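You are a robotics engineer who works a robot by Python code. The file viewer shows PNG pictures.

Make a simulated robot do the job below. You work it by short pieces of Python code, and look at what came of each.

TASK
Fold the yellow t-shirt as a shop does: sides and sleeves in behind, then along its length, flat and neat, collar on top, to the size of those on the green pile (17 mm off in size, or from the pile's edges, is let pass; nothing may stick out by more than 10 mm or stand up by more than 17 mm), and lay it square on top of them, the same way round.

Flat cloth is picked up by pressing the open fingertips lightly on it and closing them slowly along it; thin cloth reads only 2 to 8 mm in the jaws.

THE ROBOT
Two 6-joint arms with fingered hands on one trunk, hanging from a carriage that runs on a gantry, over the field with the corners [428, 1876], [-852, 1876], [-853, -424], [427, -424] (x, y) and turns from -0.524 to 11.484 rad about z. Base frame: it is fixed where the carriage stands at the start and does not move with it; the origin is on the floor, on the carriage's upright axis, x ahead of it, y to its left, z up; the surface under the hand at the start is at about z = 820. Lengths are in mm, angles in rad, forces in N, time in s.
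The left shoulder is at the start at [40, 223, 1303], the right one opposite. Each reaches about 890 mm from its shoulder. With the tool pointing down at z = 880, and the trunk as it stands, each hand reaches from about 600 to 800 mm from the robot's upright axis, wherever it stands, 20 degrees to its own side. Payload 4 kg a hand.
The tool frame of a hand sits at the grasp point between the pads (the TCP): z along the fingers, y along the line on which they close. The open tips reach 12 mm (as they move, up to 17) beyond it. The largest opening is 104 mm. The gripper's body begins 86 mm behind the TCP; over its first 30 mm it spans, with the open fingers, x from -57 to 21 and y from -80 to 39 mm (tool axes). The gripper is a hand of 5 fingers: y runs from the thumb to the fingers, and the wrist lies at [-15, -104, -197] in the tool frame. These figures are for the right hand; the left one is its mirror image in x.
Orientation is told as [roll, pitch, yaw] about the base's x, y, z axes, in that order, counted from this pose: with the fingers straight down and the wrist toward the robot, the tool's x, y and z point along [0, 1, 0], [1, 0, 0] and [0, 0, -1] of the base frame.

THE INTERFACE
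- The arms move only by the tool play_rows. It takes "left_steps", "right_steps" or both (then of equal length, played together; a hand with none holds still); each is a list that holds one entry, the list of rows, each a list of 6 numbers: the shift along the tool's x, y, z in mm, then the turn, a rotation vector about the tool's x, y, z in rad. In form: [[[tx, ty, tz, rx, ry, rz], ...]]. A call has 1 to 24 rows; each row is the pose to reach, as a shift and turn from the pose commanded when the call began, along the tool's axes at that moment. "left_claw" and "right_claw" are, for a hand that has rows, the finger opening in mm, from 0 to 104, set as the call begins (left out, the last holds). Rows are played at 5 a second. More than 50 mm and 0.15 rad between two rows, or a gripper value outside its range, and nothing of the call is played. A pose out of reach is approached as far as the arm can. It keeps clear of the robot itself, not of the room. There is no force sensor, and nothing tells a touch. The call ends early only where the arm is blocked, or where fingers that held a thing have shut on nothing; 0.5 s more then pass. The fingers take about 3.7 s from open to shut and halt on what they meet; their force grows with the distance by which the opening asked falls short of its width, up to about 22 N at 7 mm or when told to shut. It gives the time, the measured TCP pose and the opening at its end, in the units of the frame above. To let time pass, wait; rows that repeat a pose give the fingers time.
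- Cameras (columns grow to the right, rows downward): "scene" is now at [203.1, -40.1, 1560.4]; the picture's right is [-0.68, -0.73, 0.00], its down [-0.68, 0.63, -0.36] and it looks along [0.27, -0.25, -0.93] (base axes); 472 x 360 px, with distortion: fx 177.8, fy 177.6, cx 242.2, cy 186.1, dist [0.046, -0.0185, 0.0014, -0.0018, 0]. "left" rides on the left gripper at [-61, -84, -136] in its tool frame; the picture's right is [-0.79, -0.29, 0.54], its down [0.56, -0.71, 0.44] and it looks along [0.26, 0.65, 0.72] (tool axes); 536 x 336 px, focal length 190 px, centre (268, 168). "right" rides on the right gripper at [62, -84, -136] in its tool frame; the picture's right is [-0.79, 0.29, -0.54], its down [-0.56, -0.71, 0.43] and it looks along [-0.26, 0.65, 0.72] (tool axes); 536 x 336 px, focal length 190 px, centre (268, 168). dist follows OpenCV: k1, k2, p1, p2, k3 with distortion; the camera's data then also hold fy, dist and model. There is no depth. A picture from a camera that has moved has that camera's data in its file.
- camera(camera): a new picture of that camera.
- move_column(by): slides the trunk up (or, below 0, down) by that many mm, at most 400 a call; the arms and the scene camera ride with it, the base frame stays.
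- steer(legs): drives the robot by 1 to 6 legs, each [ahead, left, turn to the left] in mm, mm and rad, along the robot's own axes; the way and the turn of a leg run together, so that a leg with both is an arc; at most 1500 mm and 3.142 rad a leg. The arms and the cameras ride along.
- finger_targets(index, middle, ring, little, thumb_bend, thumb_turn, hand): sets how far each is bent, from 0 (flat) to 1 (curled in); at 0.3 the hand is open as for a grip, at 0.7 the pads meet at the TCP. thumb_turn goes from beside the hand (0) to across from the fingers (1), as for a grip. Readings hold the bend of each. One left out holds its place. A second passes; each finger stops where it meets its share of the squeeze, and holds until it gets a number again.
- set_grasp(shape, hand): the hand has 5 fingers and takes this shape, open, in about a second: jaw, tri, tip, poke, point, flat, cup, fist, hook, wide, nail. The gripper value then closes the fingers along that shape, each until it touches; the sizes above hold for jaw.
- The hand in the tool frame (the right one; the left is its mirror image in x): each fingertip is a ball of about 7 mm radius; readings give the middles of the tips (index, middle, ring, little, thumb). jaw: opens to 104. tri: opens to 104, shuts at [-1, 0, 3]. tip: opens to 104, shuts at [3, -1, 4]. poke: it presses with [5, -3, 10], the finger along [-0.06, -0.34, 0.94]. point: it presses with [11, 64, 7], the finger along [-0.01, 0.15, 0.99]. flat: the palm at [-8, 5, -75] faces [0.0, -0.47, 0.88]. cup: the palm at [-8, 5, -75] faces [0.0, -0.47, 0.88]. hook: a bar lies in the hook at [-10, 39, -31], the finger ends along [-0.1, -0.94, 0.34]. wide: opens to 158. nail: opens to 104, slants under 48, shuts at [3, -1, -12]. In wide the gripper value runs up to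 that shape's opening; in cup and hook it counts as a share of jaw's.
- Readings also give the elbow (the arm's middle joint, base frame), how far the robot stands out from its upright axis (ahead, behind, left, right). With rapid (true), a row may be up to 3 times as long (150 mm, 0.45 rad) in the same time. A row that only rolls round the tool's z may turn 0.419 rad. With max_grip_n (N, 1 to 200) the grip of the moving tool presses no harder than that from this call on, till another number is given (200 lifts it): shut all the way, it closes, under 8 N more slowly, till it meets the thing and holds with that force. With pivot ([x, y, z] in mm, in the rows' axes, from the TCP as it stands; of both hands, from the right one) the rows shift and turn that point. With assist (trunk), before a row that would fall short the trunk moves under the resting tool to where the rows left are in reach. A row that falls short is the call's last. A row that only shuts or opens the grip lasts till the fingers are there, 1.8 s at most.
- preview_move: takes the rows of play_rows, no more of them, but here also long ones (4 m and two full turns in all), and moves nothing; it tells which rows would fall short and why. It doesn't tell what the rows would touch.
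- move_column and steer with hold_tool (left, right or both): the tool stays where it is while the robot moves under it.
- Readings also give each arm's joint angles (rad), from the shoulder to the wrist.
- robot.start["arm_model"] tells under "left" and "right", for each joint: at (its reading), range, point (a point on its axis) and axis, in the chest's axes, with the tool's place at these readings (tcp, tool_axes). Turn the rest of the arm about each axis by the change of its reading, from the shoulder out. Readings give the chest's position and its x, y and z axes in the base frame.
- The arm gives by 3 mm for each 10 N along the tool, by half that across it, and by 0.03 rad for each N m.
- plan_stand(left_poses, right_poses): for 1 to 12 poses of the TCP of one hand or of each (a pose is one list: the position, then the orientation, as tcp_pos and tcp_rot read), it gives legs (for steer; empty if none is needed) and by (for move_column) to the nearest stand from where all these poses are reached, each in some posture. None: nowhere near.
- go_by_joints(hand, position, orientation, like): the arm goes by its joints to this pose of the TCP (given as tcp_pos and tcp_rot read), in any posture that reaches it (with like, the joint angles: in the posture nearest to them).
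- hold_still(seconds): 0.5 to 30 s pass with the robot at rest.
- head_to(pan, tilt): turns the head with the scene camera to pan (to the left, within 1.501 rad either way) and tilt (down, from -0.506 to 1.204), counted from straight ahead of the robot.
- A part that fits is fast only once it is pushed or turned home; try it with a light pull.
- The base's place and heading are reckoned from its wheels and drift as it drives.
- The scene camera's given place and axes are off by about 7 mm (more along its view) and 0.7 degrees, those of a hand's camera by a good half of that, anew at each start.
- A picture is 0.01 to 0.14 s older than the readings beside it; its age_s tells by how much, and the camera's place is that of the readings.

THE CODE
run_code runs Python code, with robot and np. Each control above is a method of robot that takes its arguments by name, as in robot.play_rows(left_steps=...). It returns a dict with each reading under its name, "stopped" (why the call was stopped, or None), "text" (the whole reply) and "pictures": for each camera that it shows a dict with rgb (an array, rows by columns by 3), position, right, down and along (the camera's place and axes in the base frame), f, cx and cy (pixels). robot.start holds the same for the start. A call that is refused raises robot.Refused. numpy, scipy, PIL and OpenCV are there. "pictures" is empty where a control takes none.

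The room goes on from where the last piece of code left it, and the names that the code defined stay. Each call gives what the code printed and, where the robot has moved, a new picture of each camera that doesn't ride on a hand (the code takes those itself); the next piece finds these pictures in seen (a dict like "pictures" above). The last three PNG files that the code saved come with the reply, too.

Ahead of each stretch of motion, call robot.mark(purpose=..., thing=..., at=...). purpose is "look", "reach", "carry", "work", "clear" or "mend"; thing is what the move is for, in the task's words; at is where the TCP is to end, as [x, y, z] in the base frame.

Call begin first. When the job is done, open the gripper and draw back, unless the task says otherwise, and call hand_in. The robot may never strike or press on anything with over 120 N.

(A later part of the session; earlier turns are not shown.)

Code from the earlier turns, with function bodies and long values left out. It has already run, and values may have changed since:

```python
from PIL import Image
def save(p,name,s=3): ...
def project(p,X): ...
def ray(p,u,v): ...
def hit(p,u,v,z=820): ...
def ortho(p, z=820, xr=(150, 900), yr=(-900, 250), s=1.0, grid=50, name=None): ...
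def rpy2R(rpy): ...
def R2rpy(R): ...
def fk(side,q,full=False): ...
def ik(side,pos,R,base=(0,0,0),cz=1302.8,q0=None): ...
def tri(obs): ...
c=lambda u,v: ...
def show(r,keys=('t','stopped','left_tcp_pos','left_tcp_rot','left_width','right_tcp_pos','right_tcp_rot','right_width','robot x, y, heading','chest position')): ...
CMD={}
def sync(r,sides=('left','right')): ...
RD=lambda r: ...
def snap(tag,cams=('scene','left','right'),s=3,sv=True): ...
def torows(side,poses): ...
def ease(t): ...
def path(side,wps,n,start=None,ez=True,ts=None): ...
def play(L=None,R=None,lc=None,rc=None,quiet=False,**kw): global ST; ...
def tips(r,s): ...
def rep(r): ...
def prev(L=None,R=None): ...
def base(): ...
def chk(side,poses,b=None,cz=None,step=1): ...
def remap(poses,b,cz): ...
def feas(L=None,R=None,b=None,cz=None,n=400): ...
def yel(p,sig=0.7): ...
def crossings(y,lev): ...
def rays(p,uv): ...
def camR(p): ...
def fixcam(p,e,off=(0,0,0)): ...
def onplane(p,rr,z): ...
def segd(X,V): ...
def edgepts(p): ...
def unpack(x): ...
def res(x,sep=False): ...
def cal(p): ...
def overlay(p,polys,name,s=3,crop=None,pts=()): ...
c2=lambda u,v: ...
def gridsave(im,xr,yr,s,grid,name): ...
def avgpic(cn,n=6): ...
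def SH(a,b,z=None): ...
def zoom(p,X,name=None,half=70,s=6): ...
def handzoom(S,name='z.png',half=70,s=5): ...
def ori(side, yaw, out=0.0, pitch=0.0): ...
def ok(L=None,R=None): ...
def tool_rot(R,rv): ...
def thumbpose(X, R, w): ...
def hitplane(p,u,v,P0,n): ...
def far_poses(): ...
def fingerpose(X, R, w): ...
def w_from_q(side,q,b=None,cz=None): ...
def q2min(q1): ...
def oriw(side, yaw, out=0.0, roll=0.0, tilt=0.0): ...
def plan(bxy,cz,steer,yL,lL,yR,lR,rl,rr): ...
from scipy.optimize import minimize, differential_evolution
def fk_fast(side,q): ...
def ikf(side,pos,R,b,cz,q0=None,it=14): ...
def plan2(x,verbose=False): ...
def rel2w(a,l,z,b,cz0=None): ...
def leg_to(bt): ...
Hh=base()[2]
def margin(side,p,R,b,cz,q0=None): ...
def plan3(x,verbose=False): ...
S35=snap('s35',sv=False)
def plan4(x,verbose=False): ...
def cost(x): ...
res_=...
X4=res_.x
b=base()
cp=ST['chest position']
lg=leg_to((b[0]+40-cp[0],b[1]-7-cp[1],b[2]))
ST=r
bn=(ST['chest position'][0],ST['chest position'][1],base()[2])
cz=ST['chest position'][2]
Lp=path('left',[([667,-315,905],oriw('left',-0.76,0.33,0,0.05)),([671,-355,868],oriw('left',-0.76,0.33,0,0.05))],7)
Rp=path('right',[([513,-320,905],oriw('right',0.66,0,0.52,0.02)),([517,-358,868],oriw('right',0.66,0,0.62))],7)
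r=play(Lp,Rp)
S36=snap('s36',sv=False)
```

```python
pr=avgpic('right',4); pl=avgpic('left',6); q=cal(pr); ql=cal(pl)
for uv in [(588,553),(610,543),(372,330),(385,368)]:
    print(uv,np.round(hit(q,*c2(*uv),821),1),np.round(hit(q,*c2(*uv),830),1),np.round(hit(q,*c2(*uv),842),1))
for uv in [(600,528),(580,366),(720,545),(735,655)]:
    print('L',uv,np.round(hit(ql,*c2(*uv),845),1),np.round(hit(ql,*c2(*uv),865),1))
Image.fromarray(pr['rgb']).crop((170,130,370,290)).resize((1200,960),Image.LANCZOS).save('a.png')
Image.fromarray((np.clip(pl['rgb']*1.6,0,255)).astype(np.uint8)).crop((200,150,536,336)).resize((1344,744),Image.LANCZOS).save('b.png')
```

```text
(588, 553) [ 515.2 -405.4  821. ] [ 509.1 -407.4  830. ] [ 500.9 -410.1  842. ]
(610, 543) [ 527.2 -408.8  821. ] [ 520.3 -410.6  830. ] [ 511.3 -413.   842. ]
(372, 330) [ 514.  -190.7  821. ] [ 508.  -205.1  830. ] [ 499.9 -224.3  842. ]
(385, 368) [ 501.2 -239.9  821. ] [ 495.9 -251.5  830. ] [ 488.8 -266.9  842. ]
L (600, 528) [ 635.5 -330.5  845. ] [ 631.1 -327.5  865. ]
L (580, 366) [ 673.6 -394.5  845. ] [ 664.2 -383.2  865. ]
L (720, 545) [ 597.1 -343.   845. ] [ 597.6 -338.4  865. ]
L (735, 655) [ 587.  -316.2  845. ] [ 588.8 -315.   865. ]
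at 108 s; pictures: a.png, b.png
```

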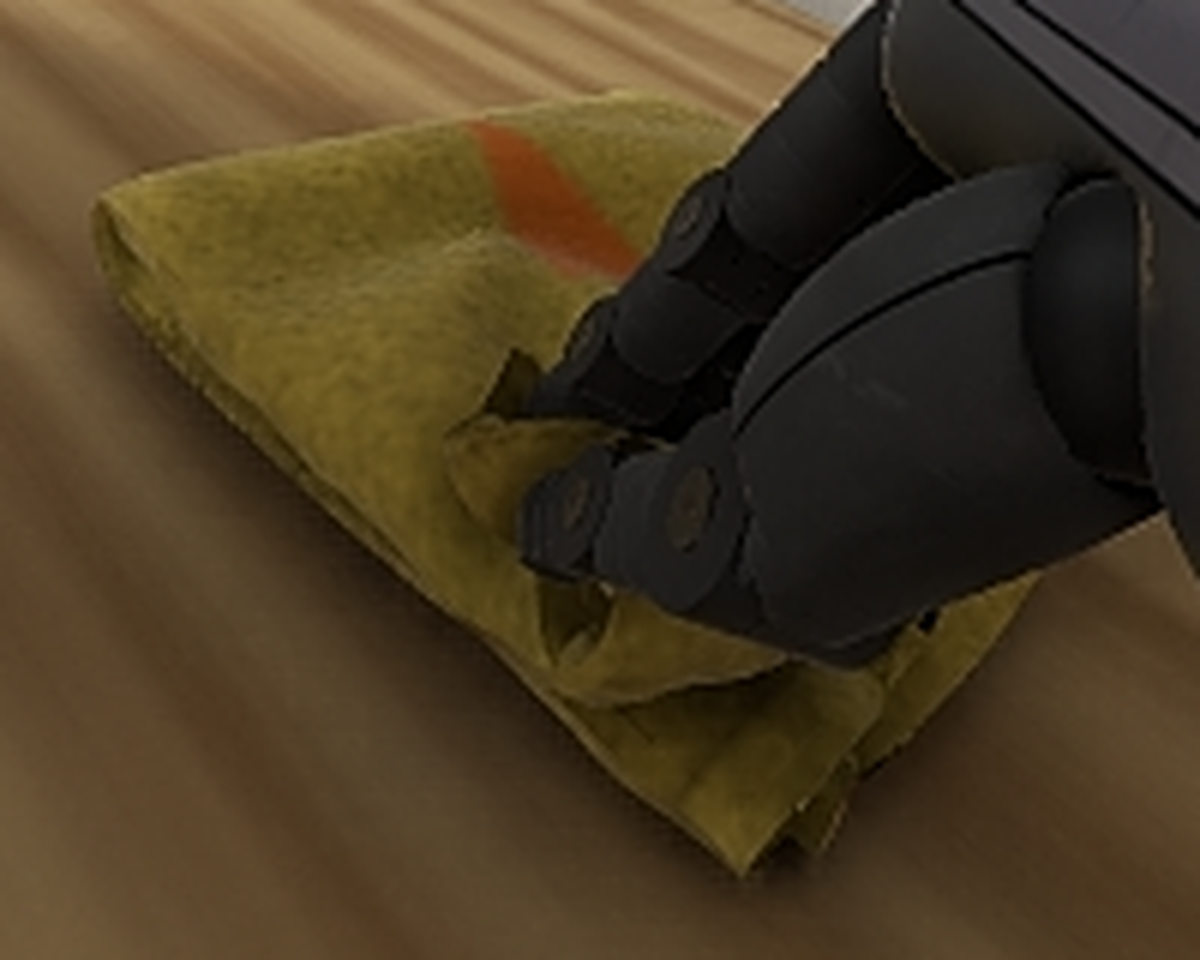

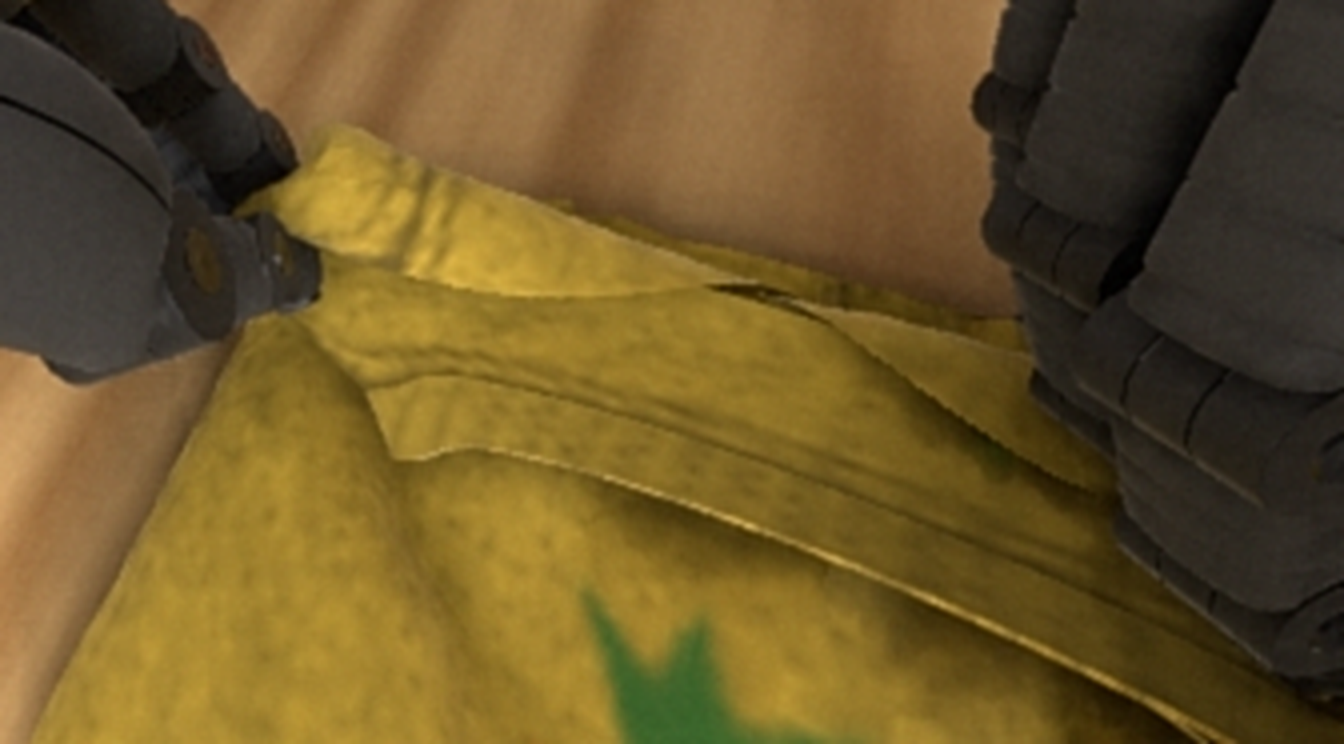

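```python
Hh=base()[2]
def plan5(x,verbose=False):
    bx0,by0,lA,tA,rA,tRA,lE,tE,rE=x; out=[]
    Ls=[([660,-215,1030],oriw('left',-0.76,lA,0,tA)),([655,-150,975],oriw('left',-0.76,lA,0,tA)),([670,-328,862],oriw('left',-0.76,lE,0,tE))]
    Rs=[([507,-220,1030],oriw('right',0.66,0.0,rA,tRA)),([502,-155,975],oriw('right',0.66,0.0,rA,tRA)),([516,-332,862],oriw('right',0.66,0,rE))]
    for side,S in(('left',Ls),('right',Rs)):
        for p,R in S:
            m,q=margin(side,p,R,(bx0,by0,Hh),cz); out.append(m)
            if verbose: print(side,p,np.round(q,2),round(m,2))
    return np.array(out)
def cost(x):
    m=plan5(x); return -min(m.min(),0.04)*3-0.03*x[8]+0.06*x[7]+0.02*x[6]+0.02*x[5]+0.01*abs(x[3])+0.01*abs(x[2]-0.3)
res_=differential_evolution(cost,[(-30,90),(0,130),(0,0.45),(-0.3,0.3),(0.1,0.7),(0,0.3),(0,0.45),(-0.4,0.3),(0.2,0.75)],maxiter=45,popsize=7,seed=3,polish=False)
X5=res_.x; print(np.round(X5,2)); plan5(X5,True)
```

```text
[43.46 73.5   0.33 -0.06  0.68  0.05  0.45  0.11  0.75]
left [660, -215, 1030] [ 0.99 -0.27  0.    1.28  0.15 -1.69  0.13] 0.08
left [655, -150, 975] [ 0.8  -0.18  0.    1.51  0.22 -1.74  0.08] 0.09
left [670, -328, 862] [ 1.   -0.31  0.    0.61  0.29 -0.87 -0.01] 0.04
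right [507, -220, 1030] [ 0.72 -0.05  0.    1.65  1.23 -1.79 -0.24] 0.07
right [502, -155, 975] [ 0.55 -0.23  0.    1.73  1.04 -1.8  -0.34] 0.04
right [516, -332, 862] [ 0.95  0.12  0.    0.64  1.3  -1.66 -0.97] 0.05
at 108 s; pictures: none, as the robot has not moved
```

```python
robot.mark(purpose='mend',thing='yellow t-shirt (set the cross fold at mid length)',at=[655,-150,975])
Lp=path('left',[([664,-330,910],oriw('left',-0.76,0.33,0,0.02)),([656,-298,965],oriw('left',-0.76,0.33,0,0))],5)
Rp=path('right',[([510,-333,910],oriw('right',0.66,0,0.62,0.02)),([502,-302,965],oriw('right',0.66,0,0.62,0.05))],5)
ok(Lp,Rp); r=play(Lp,Rp,quiet=True)
b=base(); lg=leg_to((b[0]+5,b[1]+80,b[2]))
r=robot.steer(legs=[lg]); ST=r; sync(r); print(base(),ST['chest position'],CMD['left'][0],CMD['right'][0])
Lp=path('left',[([660,-216,1028],oriw('left',-0.76,0.33,0,-0.03)),([657,-182,1018],oriw('left',-0.76,0.33,0,-0.05)),([655,-148,975],oriw('left',-0.76,0.33,0,-0.05))],10)
Rp=path('right',[([507,-221,1028],oriw('right',0.66,0,0.66,0.06)),([504,-187,1018],oriw('right',0.66,0,0.68,0.07)),([502,-153,975],oriw('right',0.66,0,0.68,0.07))],10)
ok(Lp,Rp); r=play(Lp,Rp)
S37=snap('s37',sv=False); save(S37['left'],'a.png',2); save(S37['right'],'b.png',2)
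ortho(cal(S37['scene']),z=828,xr=(440,780),yr=(-520,-100),s=3,grid=20,name='c.png');
```

```text
(38.7, 73.0, -0.518) [41.1, 72.6, 1210.2] [ 659.4 -218.6  964.4] [ 505.8 -222.4  965.2]
t 113.6 stopped None chest [41.3, 72.7, 1210.3]
  left [654.9, -148.2, 975.3] [-0.332, 0.052, -0.761] err [-0.1 -0.2  0.3] w 0.0 bend [0.7, 0.71, 0.72, 0.72, 0.7, 1.0]
     tips [[-5.6, 3.9, 4.0], [10.0, 3.5, 3.0], [26.0, 0.2, 0.9], [43.3, 0.4, -12.7], [0.7, -6.9, 2.7]]
  right [502.4, -153.2, 975.4] [0.586, -0.457, 0.501] err [ 0.4 -0.2  0.4] w 0.0 bend [0.7, 0.71, 0.72, 0.72, 0.69, 1.0]
     tips [[5.9, 2.1, 4.5], [-10.4, 4.3, 5.3], [-26.0, 0.1, 0.2], [-43.1, 0.4, -11.7], [-1.1, -12.0, 4.3]]
at 114 s; pictures: scene, a.png, b.png, c.png
```

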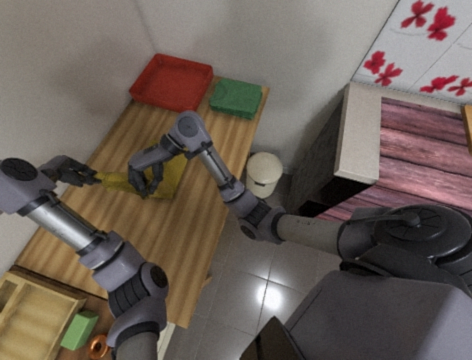

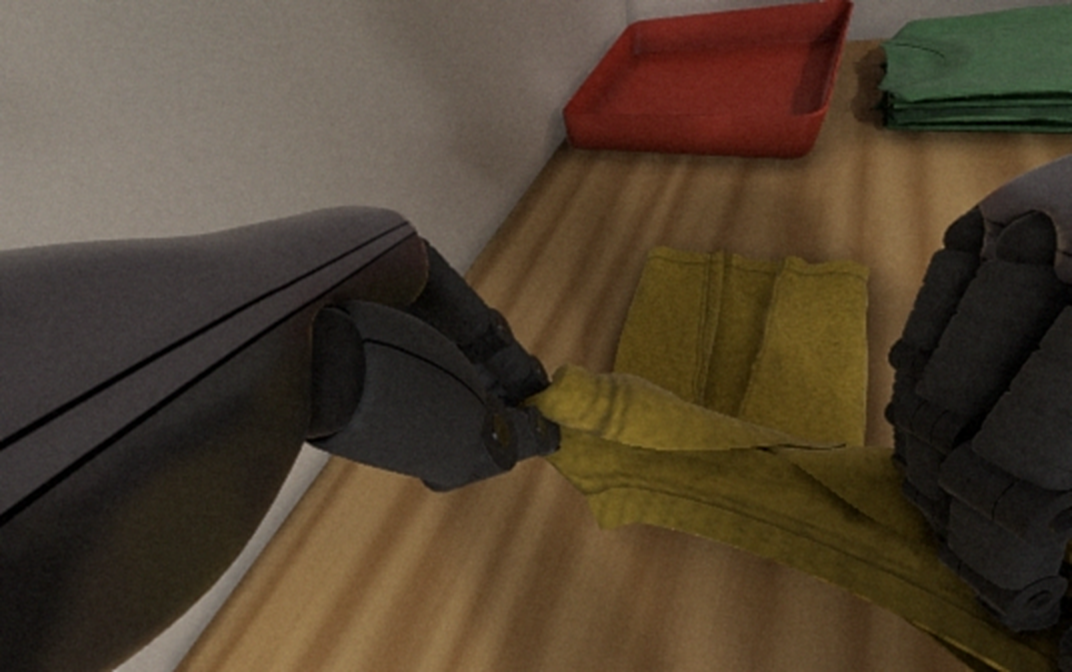

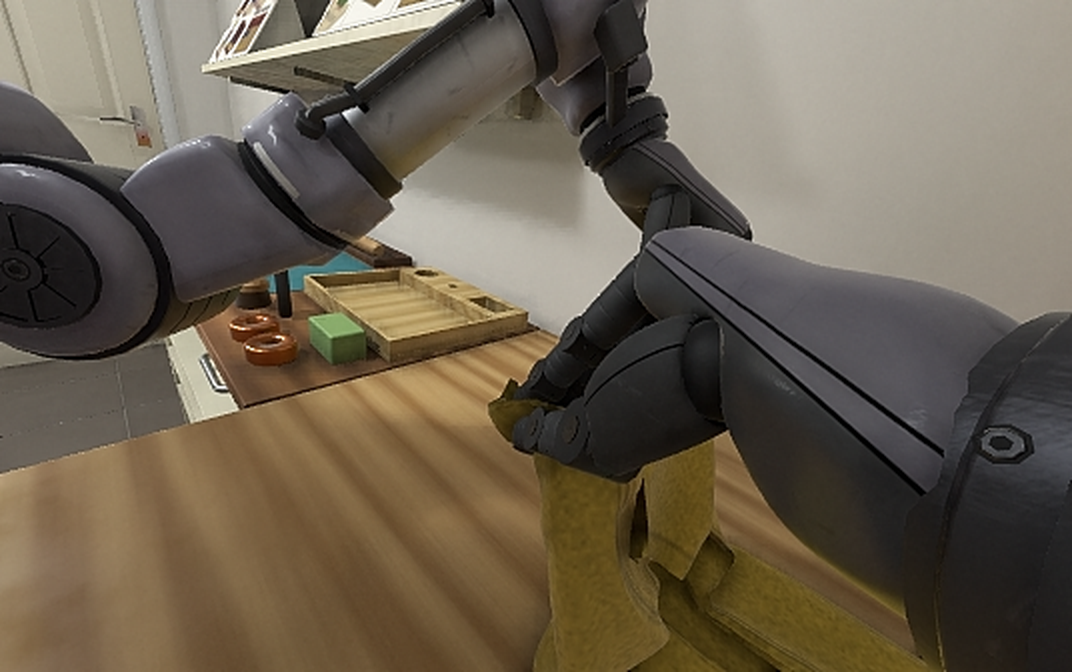

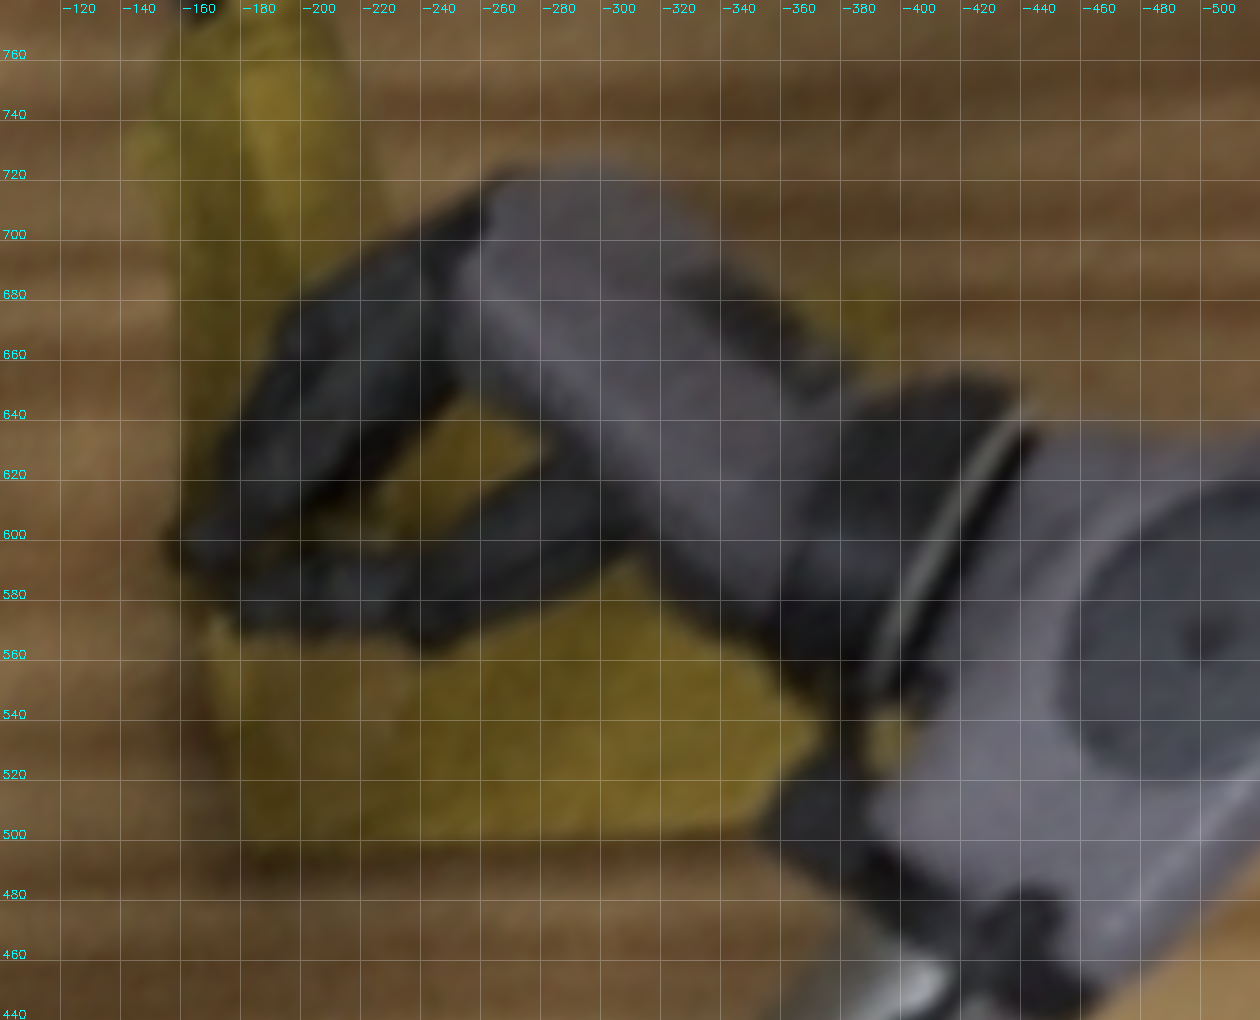

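```python
robot.mark(purpose='work',thing='yellow t-shirt (fold along its length)',at=[669,-322,865])
Lp=path('left',[([659,-205,960],oriw('left',-0.76,0.33,0,-0.03)),([663,-262,922],oriw('left',-0.76,0.35,0,0.0)),([667,-300,878],oriw('left',-0.76,0.38,0,0.03))],10)
Rp=path('right',[([506,-210,960],oriw('right',0.66,0,0.68,0.05)),([510,-267,922],oriw('right',0.66,0,0.68,0.02)),([513,-305,878],oriw('right',0.66,0,0.68,0.0))],10)
ok(Lp,Rp); r=play(Lp,Rp)
S38=snap('s38',sv=False); save(S38['left'],'a.png',2); save(S38['right'],'b.png',2)
ortho(cal(avgpic('scene',4)),z=835,xr=(440,780),yr=(-520,-100),s=3,grid=20,name='c.png');
```

```text
t 116.6 stopped None chest [41.2, 72.8, 1210.2]
  left [666.3, -299.3, 877.5] [-0.377, -0.03, -0.764] err [-0.7  0.7 -0.5] w 0.0 bend [0.7, 0.71, 0.72, 0.72, 0.7, 1.0]
     tips [[-5.6, 3.9, 4.0], [10.0, 3.5, 3.0], [26.0, 0.2, 0.9], [43.3, 0.4, -12.7], [0.7, -6.9, 2.7]]
  right [513.3, -304.9, 878.5] [0.566, -0.4, 0.545] err [0.3 0.1 0.5] w 0.0 bend [0.7, 0.71, 0.72, 0.72, 0.69, 1.0]
     tips [[5.9, 2.1, 4.5], [-10.4, 4.3, 5.3], [-26.0, 0.1, 0.2], [-43.1, 0.4, -11.7], [-1.1, -12.0, 4.3]]
at 117 s; pictures: scene, a.png, b.png, c.png
```

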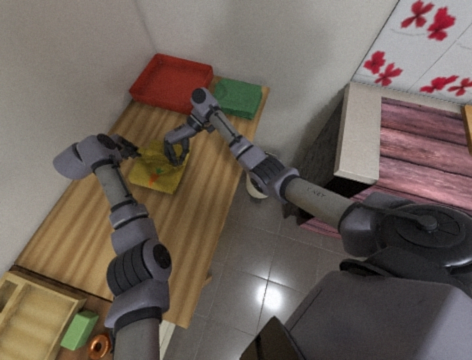

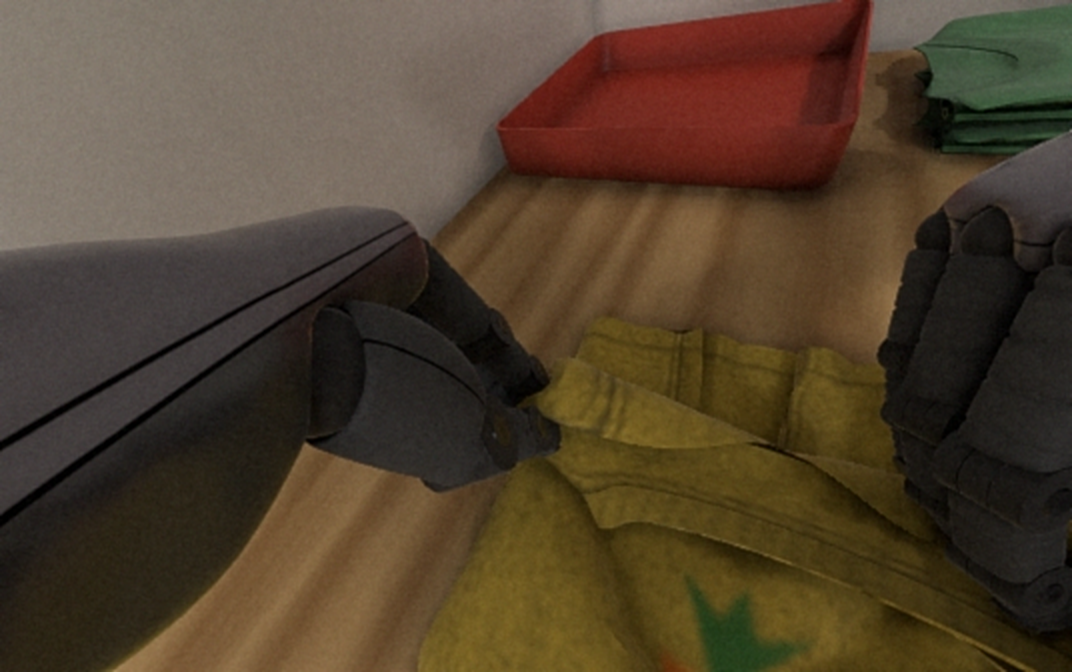

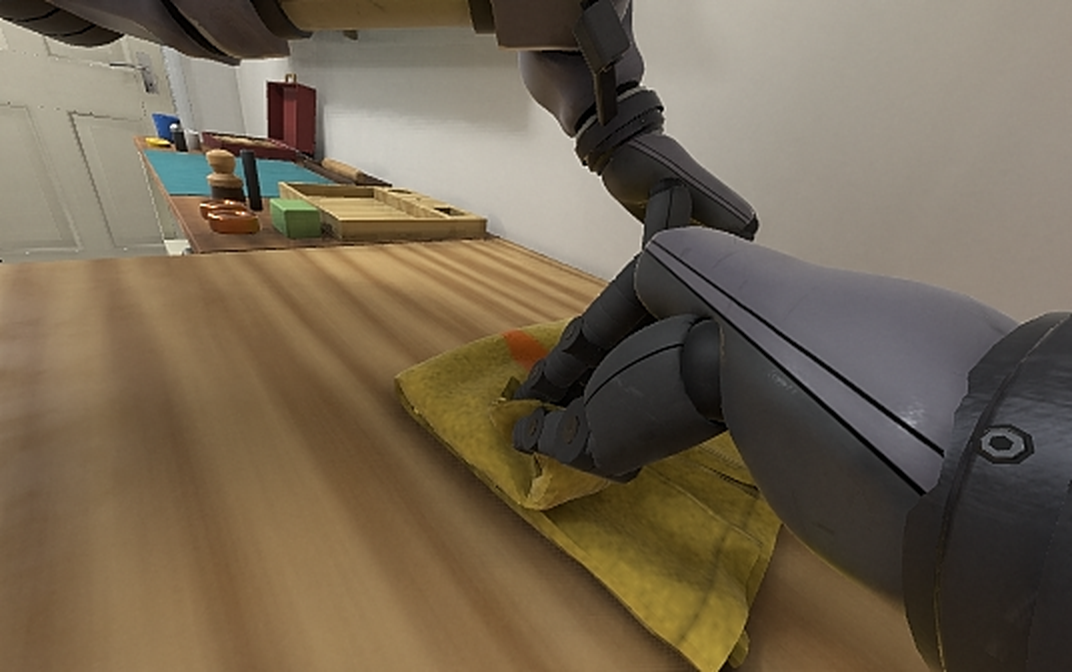

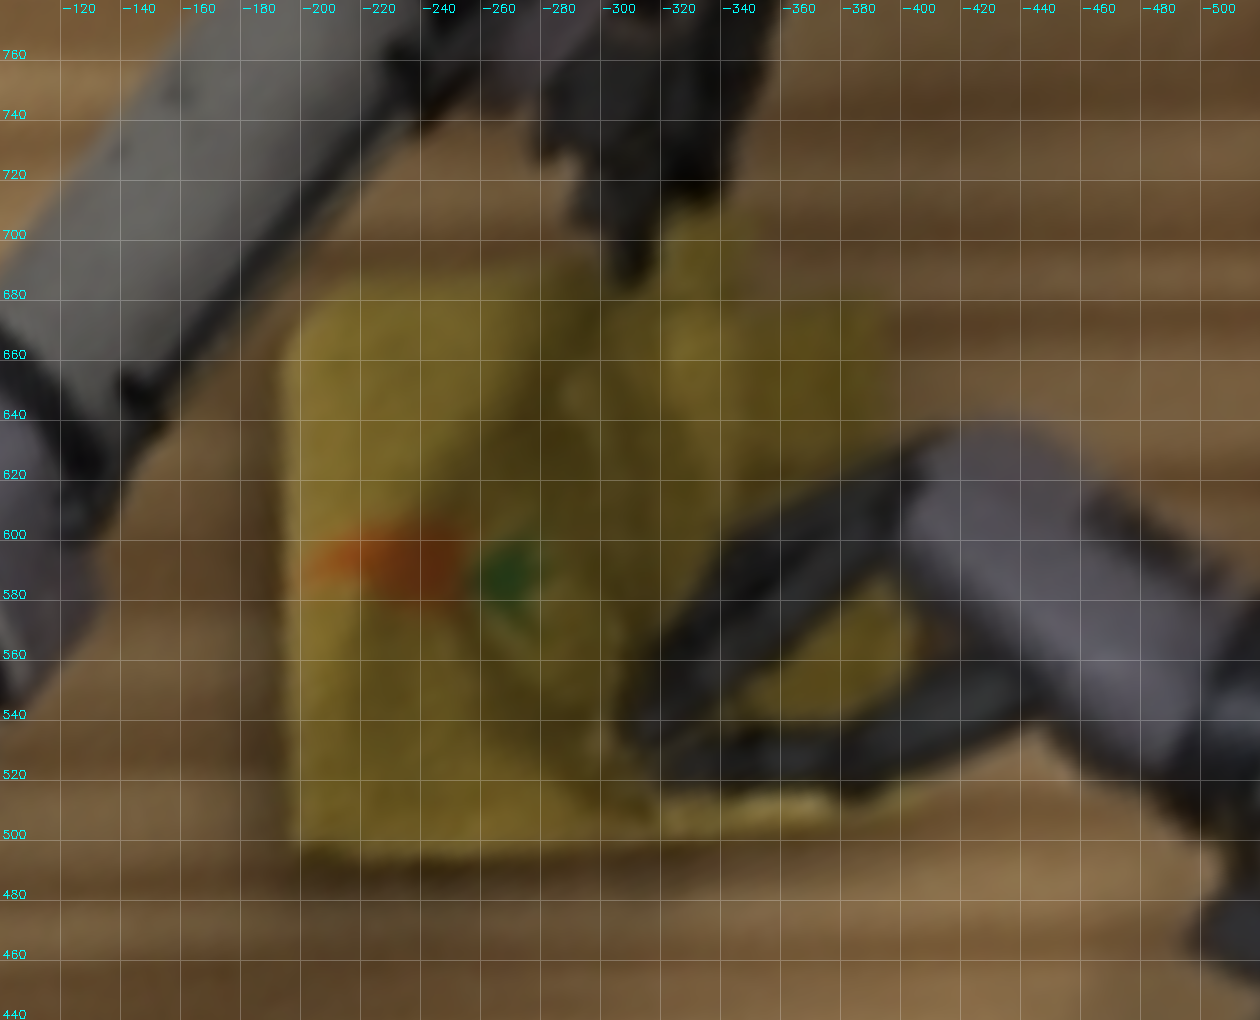

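```python
robot.mark(purpose='clear',thing='yellow t-shirt (collar end)',at=[680,-300,950])
Lp=path('left',[([669,-303,880],oriw('left',-0.76,0.38,0,0.03))],4,ez=False)
Rp=path('right',[([510,-310,882],oriw('right',0.66,0,0.68,0.0))],4,ez=False)
Lp2=path('left',[([680,-303,905],oriw('left',-0.76,0.36,0,0.05)),([684,-295,950],oriw('left',-0.76,0.33,0,0.05))],6,start=Lp[-1])
Rp2=path('right',[([495,-325,910],oriw('right',0.66,0,0.6,0.02)),([470,-325,955],oriw('right',0.66,0,0.5,0.05))],6,start=Rp[-1])
ok(Lp+Lp2,Rp+Rp2); r=play(Lp+Lp2,Rp+Rp2,lc=45,rc=45)
S39=snap('s39',sv=False); save(S39['left'],'a.png',2); save(S39['right'],'b.png',2)
ortho(cal(avgpic('scene',4)),z=838,xr=(440,780),yr=(-520,-100),s=3,grid=20,name='c.png');
```

```text
t 119.2 stopped None chest [41.2, 72.7, 1210.2]
  left [684.1, -294.8, 950.5] [-0.328, -0.049, -0.759] err [0.1 0.2 0.5] w 44.5 bend [0.53, 0.53, 0.53, 0.53, 0.52, 1.0]
     tips [[-7.8, 29.9, 3.4], [9.7, 29.0, 3.4], [27.6, 30.2, 0.7], [49.0, 29.8, -12.3], [0.1, -29.1, 3.1]]
  right [469.4, -324.8, 955.2] [0.408, -0.344, 0.578] err [-0.6  0.2  0.2] w 45.2 bend [0.52, 0.52, 0.52, 0.53, 0.52, 1.0]
     tips [[7.2, 29.9, 3.7], [-10.7, 29.5, 3.8], [-27.4, 30.3, -0.2], [-49.0, 29.8, -11.8], [-0.1, -31.5, 3.0]]
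at 119 s; pictures: scene, a.png, b.png, c.png
```

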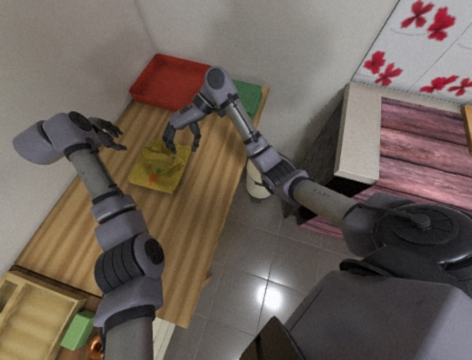

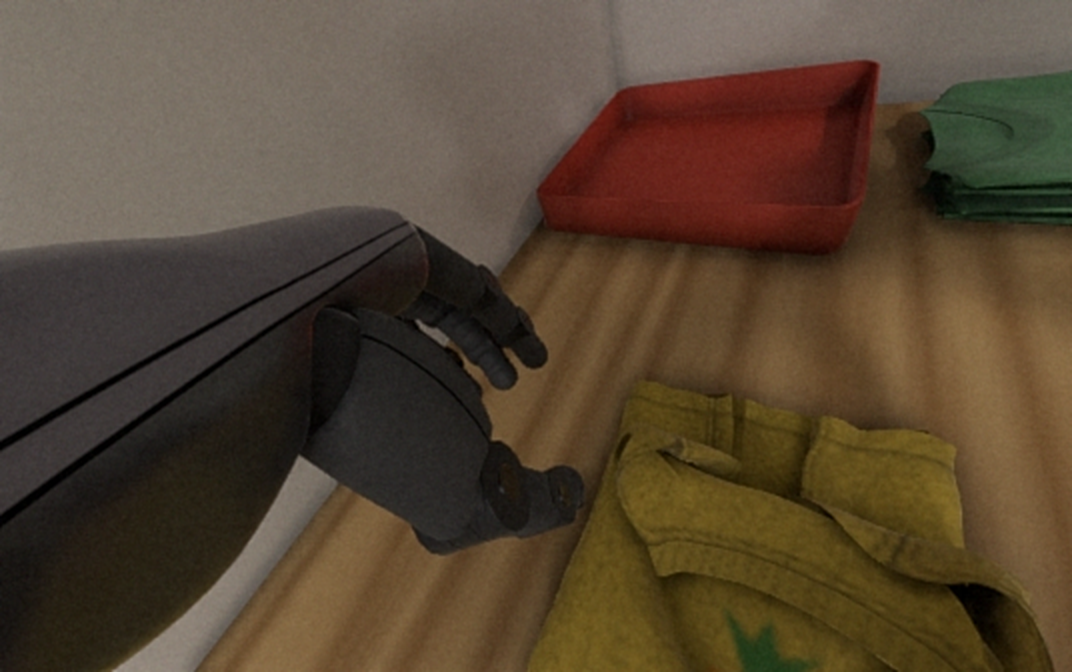

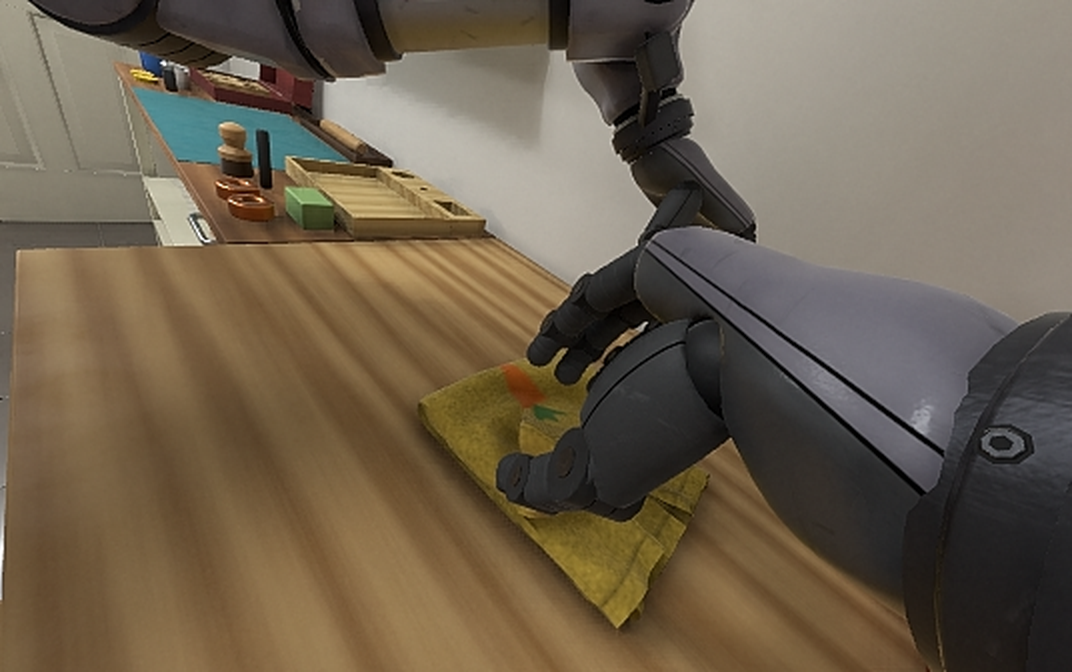

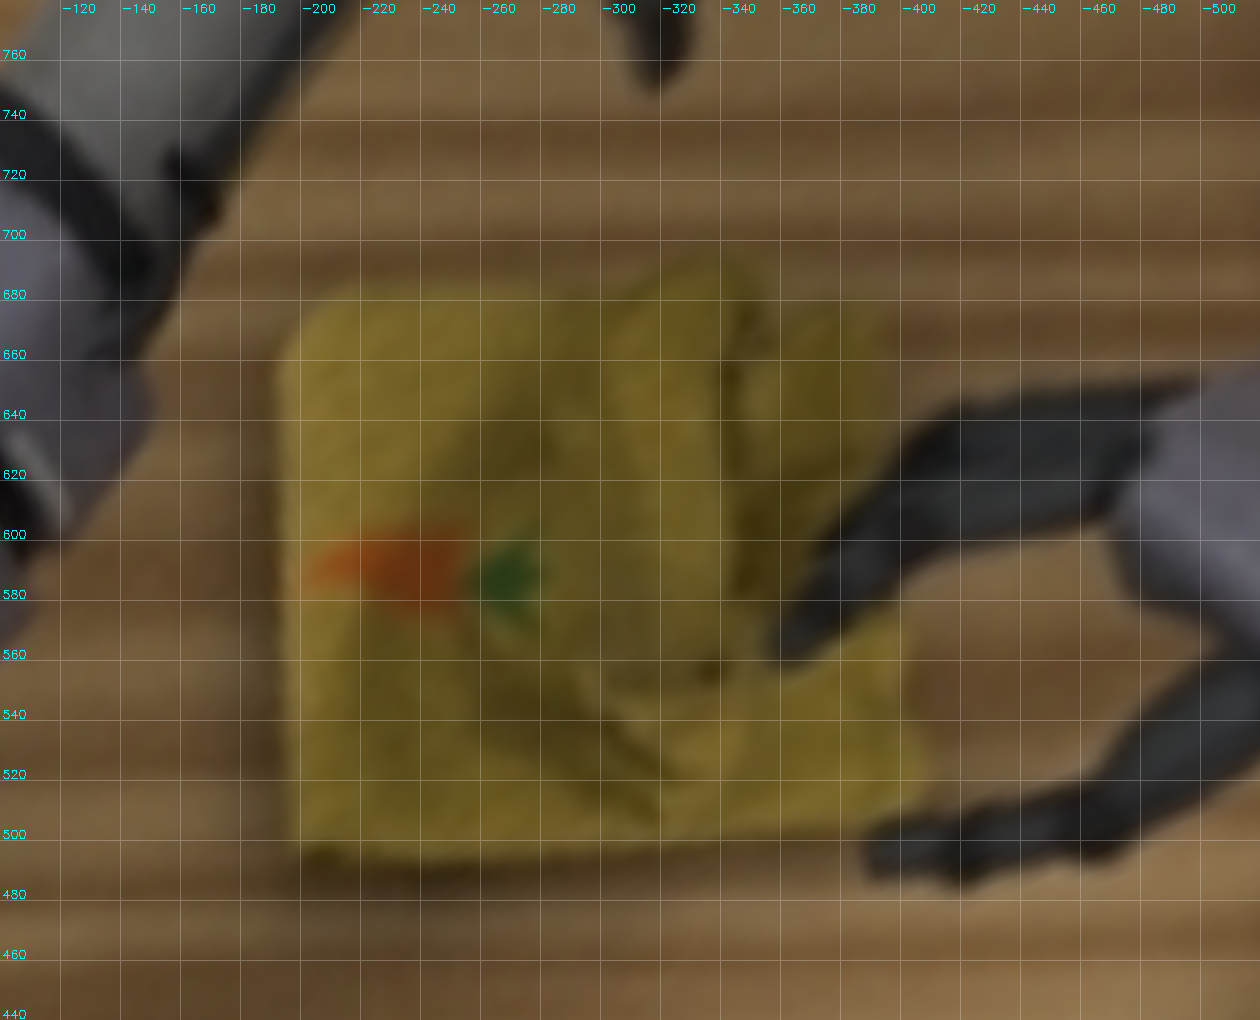

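```python
pl=avgpic('left',6); pr=avgpic('right',6); psn=avgpic('scene',10)
def crop(p,box,s,name,g=1.5):
    im=Image.fromarray(np.clip(p['rgb'].astype(float)*g,0,255).astype(np.uint8)).crop(box); im.resize((im.width*s,im.height*s),Image.LANCZOS).save(name)
crop(pl,(250,176,536,336),5,'a.png'); crop(pr,(195,160,375,325),6,'b.png'); crop(psn,(115,125,205,205),12,'c.png')
```

```text
at 119 s; pictures: a.png, b.png, c.png
```

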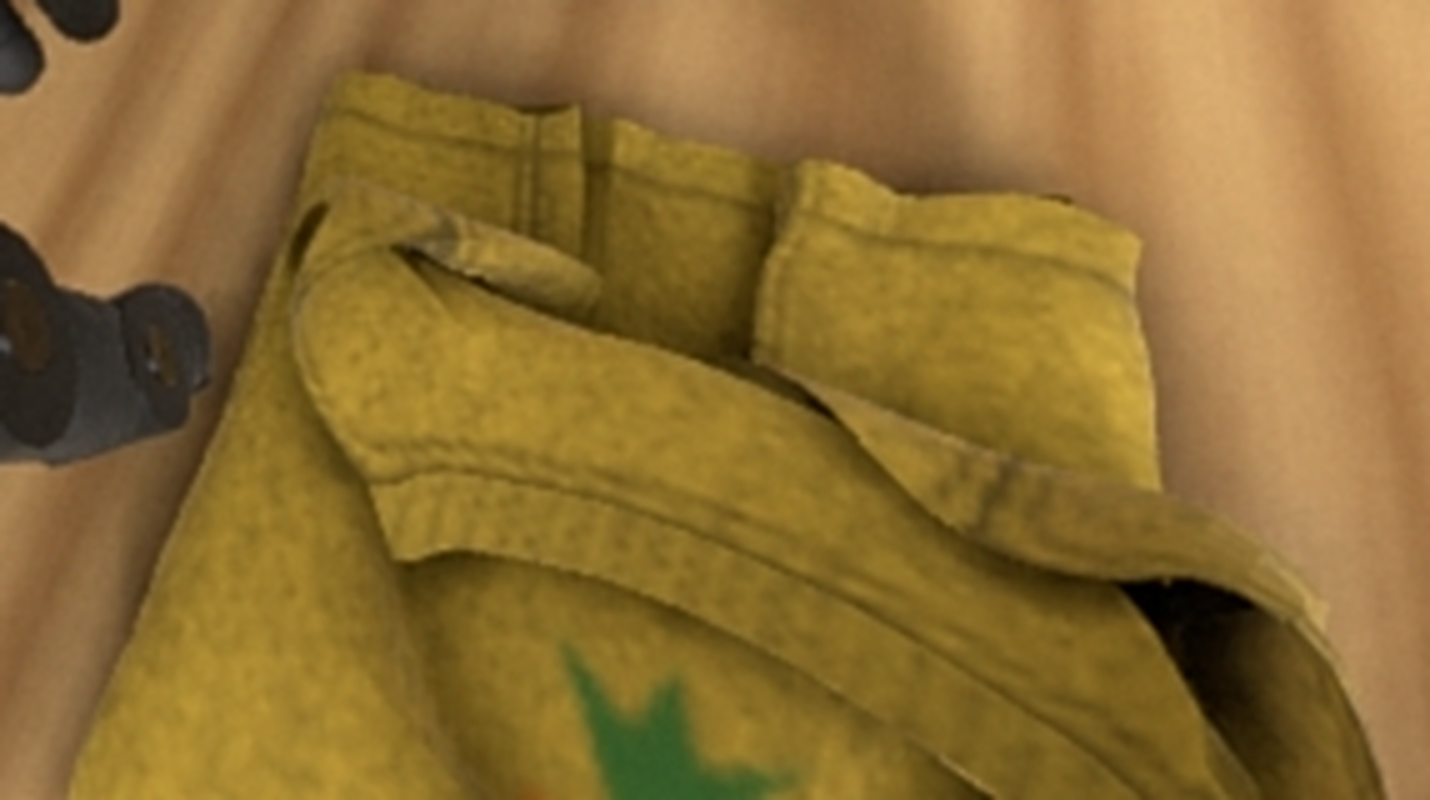

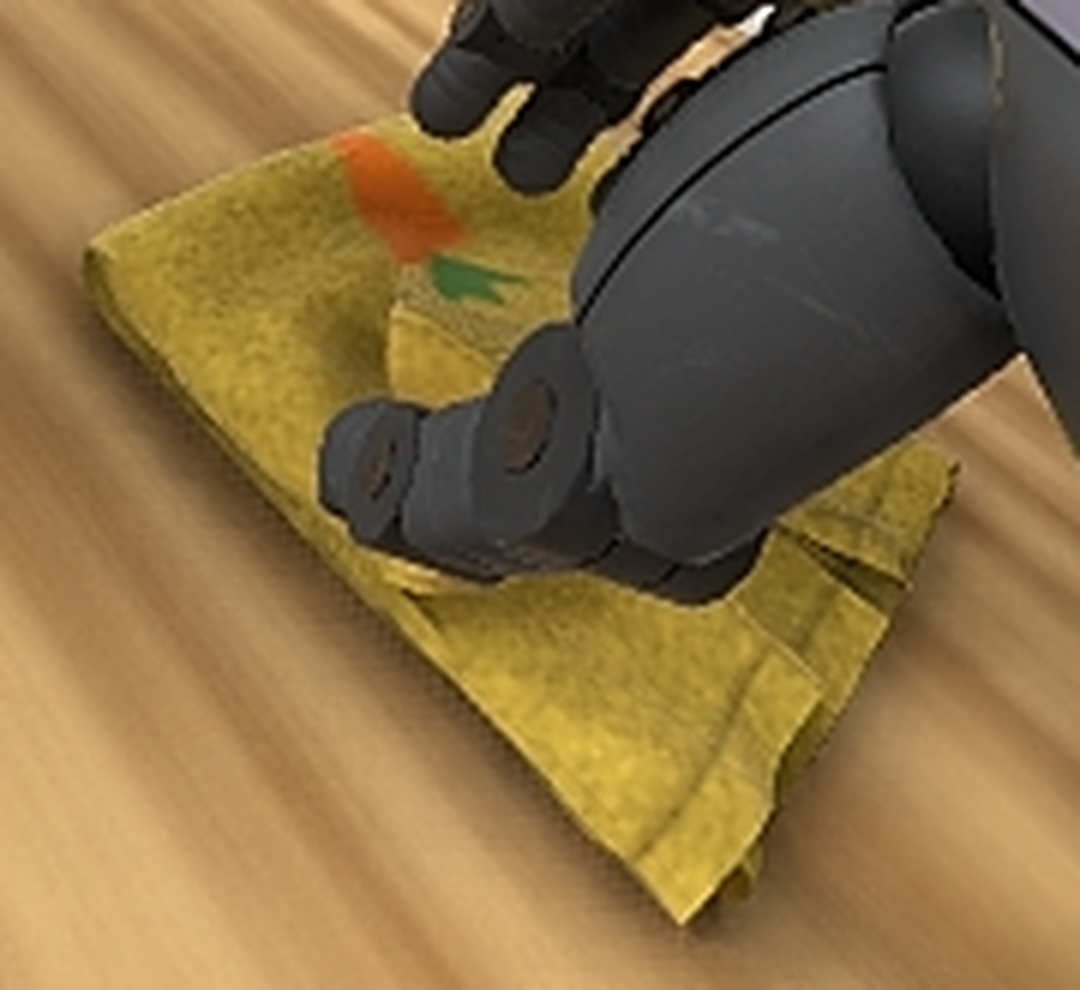

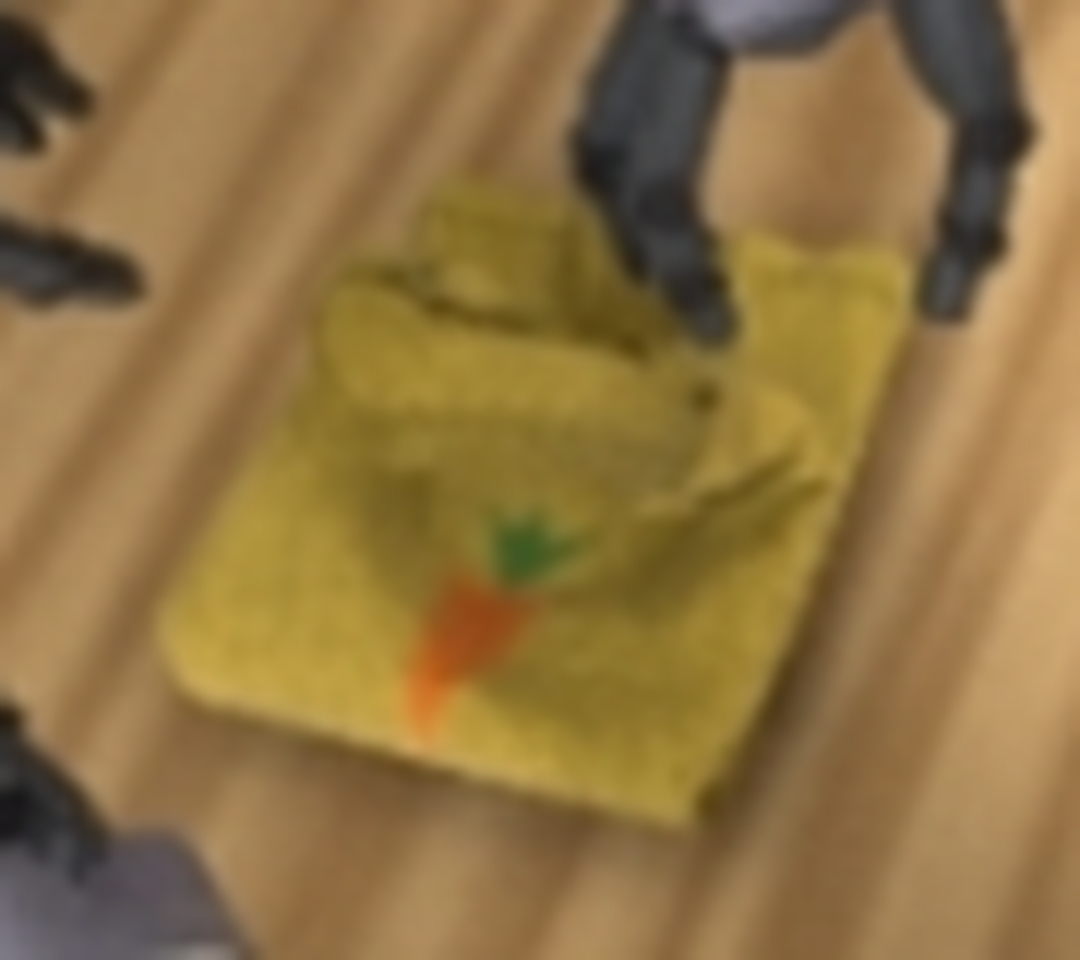

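```python
def cc(box,s): return lambda u,v:(box[0]+(u+.5)/s-.5,box[1]+(v+.5)/s-.5)
fl,fr,fs=cc((250,176),5),cc((195,160),6),cc((115,125),12)
ql,qr,qs=cal(pl),cal(pr),cal(psn)
def T(n,*o):
    X,e=tri(o); print(n,np.round(X,1),[x.tolist() for x in e])
T('leaf far tip',(ql,*fl(565,645)),(qr,*fr(528,280)),(qs,*fs(487,512)))
T('leaf near tip',(ql,*fl(800,775)),(qr,*fr(447,297)),(qs,*fs(578,543)))
T('carrot far corner',(qr,*fr(468,240)),(qs,*fs(447,578)))
T('carrot near corner',(qr,*fr(402,262)),(qs,*fs(538,603)))
T('far collar pt',(ql,*fl(397,560)),(qs,*fs(385,465)))
T('near collar pt',(qr,*fr(392,318)),(qs,*fs(643,510)))
T('fold near corner',(qr,*fr(88,252)),(qs,*fs(693,825)))
T('hem near',(ql,*fl(1142,240)),(qr,*fr(683,924)),(qs,*fs(912,265)))
T('hem far',(ql,*fl(340,75)),(qr,*fr(935,435)),(qs,*fs(440,185)))
T('near flap corner',(ql,*fl(803,160)),(qr,*fr(820,690)))
T('far shoulder',(ql,*fl(335,180)),(qs,*fs(345,265)))
```

```text
leaf far tip [ 600.4 -275.3  844.8] [[0.2, 0.2], [0.0, 0.1], [-0.1, -0.0]]
leaf near tip [ 564.7 -272.4  851.5] [[0.4, 2.3], [0.1, 0.6], [-0.2, -0.3]]
carrot far corner [ 601.7 -250.8  841.2] [[0.7, -0.3], [0.3, 0.3]]
carrot near corner [ 569.6 -250.7  845.2] [[0.1, -0.1], [0.0, 0.0]]
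far collar pt [ 630.7 -275.1  856.1] [[1.3, -1.7], [-0.4, 0.4]]
near collar pt [ 534.5 -279.8  869.7] [[2.2, -1.3], [0.8, 0.7]]
fold near corner [ 497.1 -199.2  836.2] [[-0.3, 0.2], [-0.2, -0.1]]
hem near [ 512.3 -406.5  830.5] [[0.4, -1.2], [2.5, -1.4], [0.5, 0.9]]
hem far [ 682.3 -385.5  836.3] [[2.0, 0.7], [1.5, 1.0], [-1.0, 0.3]]
near flap corner [ 573.9 -399.7  834.6] [[-0.0, 0.1], [0.1, 0.0]]
far shoulder [ 666.3 -335.9  871.2] [[-0.7, 1.9], [0.2, -0.6]]
at 119 s; pictures: none, as the robot has not moved
```

```python
import inspect
S={cn:avgpic(cn,4) for cn in ('scene','left','right')}
save(S['scene'],'a_scene.png',3); save(S['left'],'a_left.png',2); save(S['right'],'a_right.png',2)
rep(ST)
```

```text
t 119.2 stopped None chest [41.2, 72.7, 1210.2]
  left [684.1, -294.8, 950.5] [-0.328, -0.049, -0.759] err [0.1 0.2 0.5] w 44.5 bend [0.53, 0.53, 0.53, 0.53, 0.52, 1.0]
     tips [[-7.8, 29.9, 3.4], [9.7, 29.0, 3.4], [27.6, 30.2, 0.7], [49.0, 29.8, -12.3], [0.1, -29.1, 3.1]]
  right [469.4, -324.8, 955.2] [0.408, -0.344, 0.578] err [-0.6  0.2  0.2] w 45.2 bend [0.52, 0.52, 0.52, 0.53, 0.52, 1.0]
     tips [[7.2, 29.9, 3.7], [-10.7, 29.5, 3.8], [-27.4, 30.3, -0.2], [-49.0, 29.8, -11.8], [-0.1, -31.5, 3.0]]
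at 119 s; pictures: a_scene.png, a_left.png, a_right.png
```

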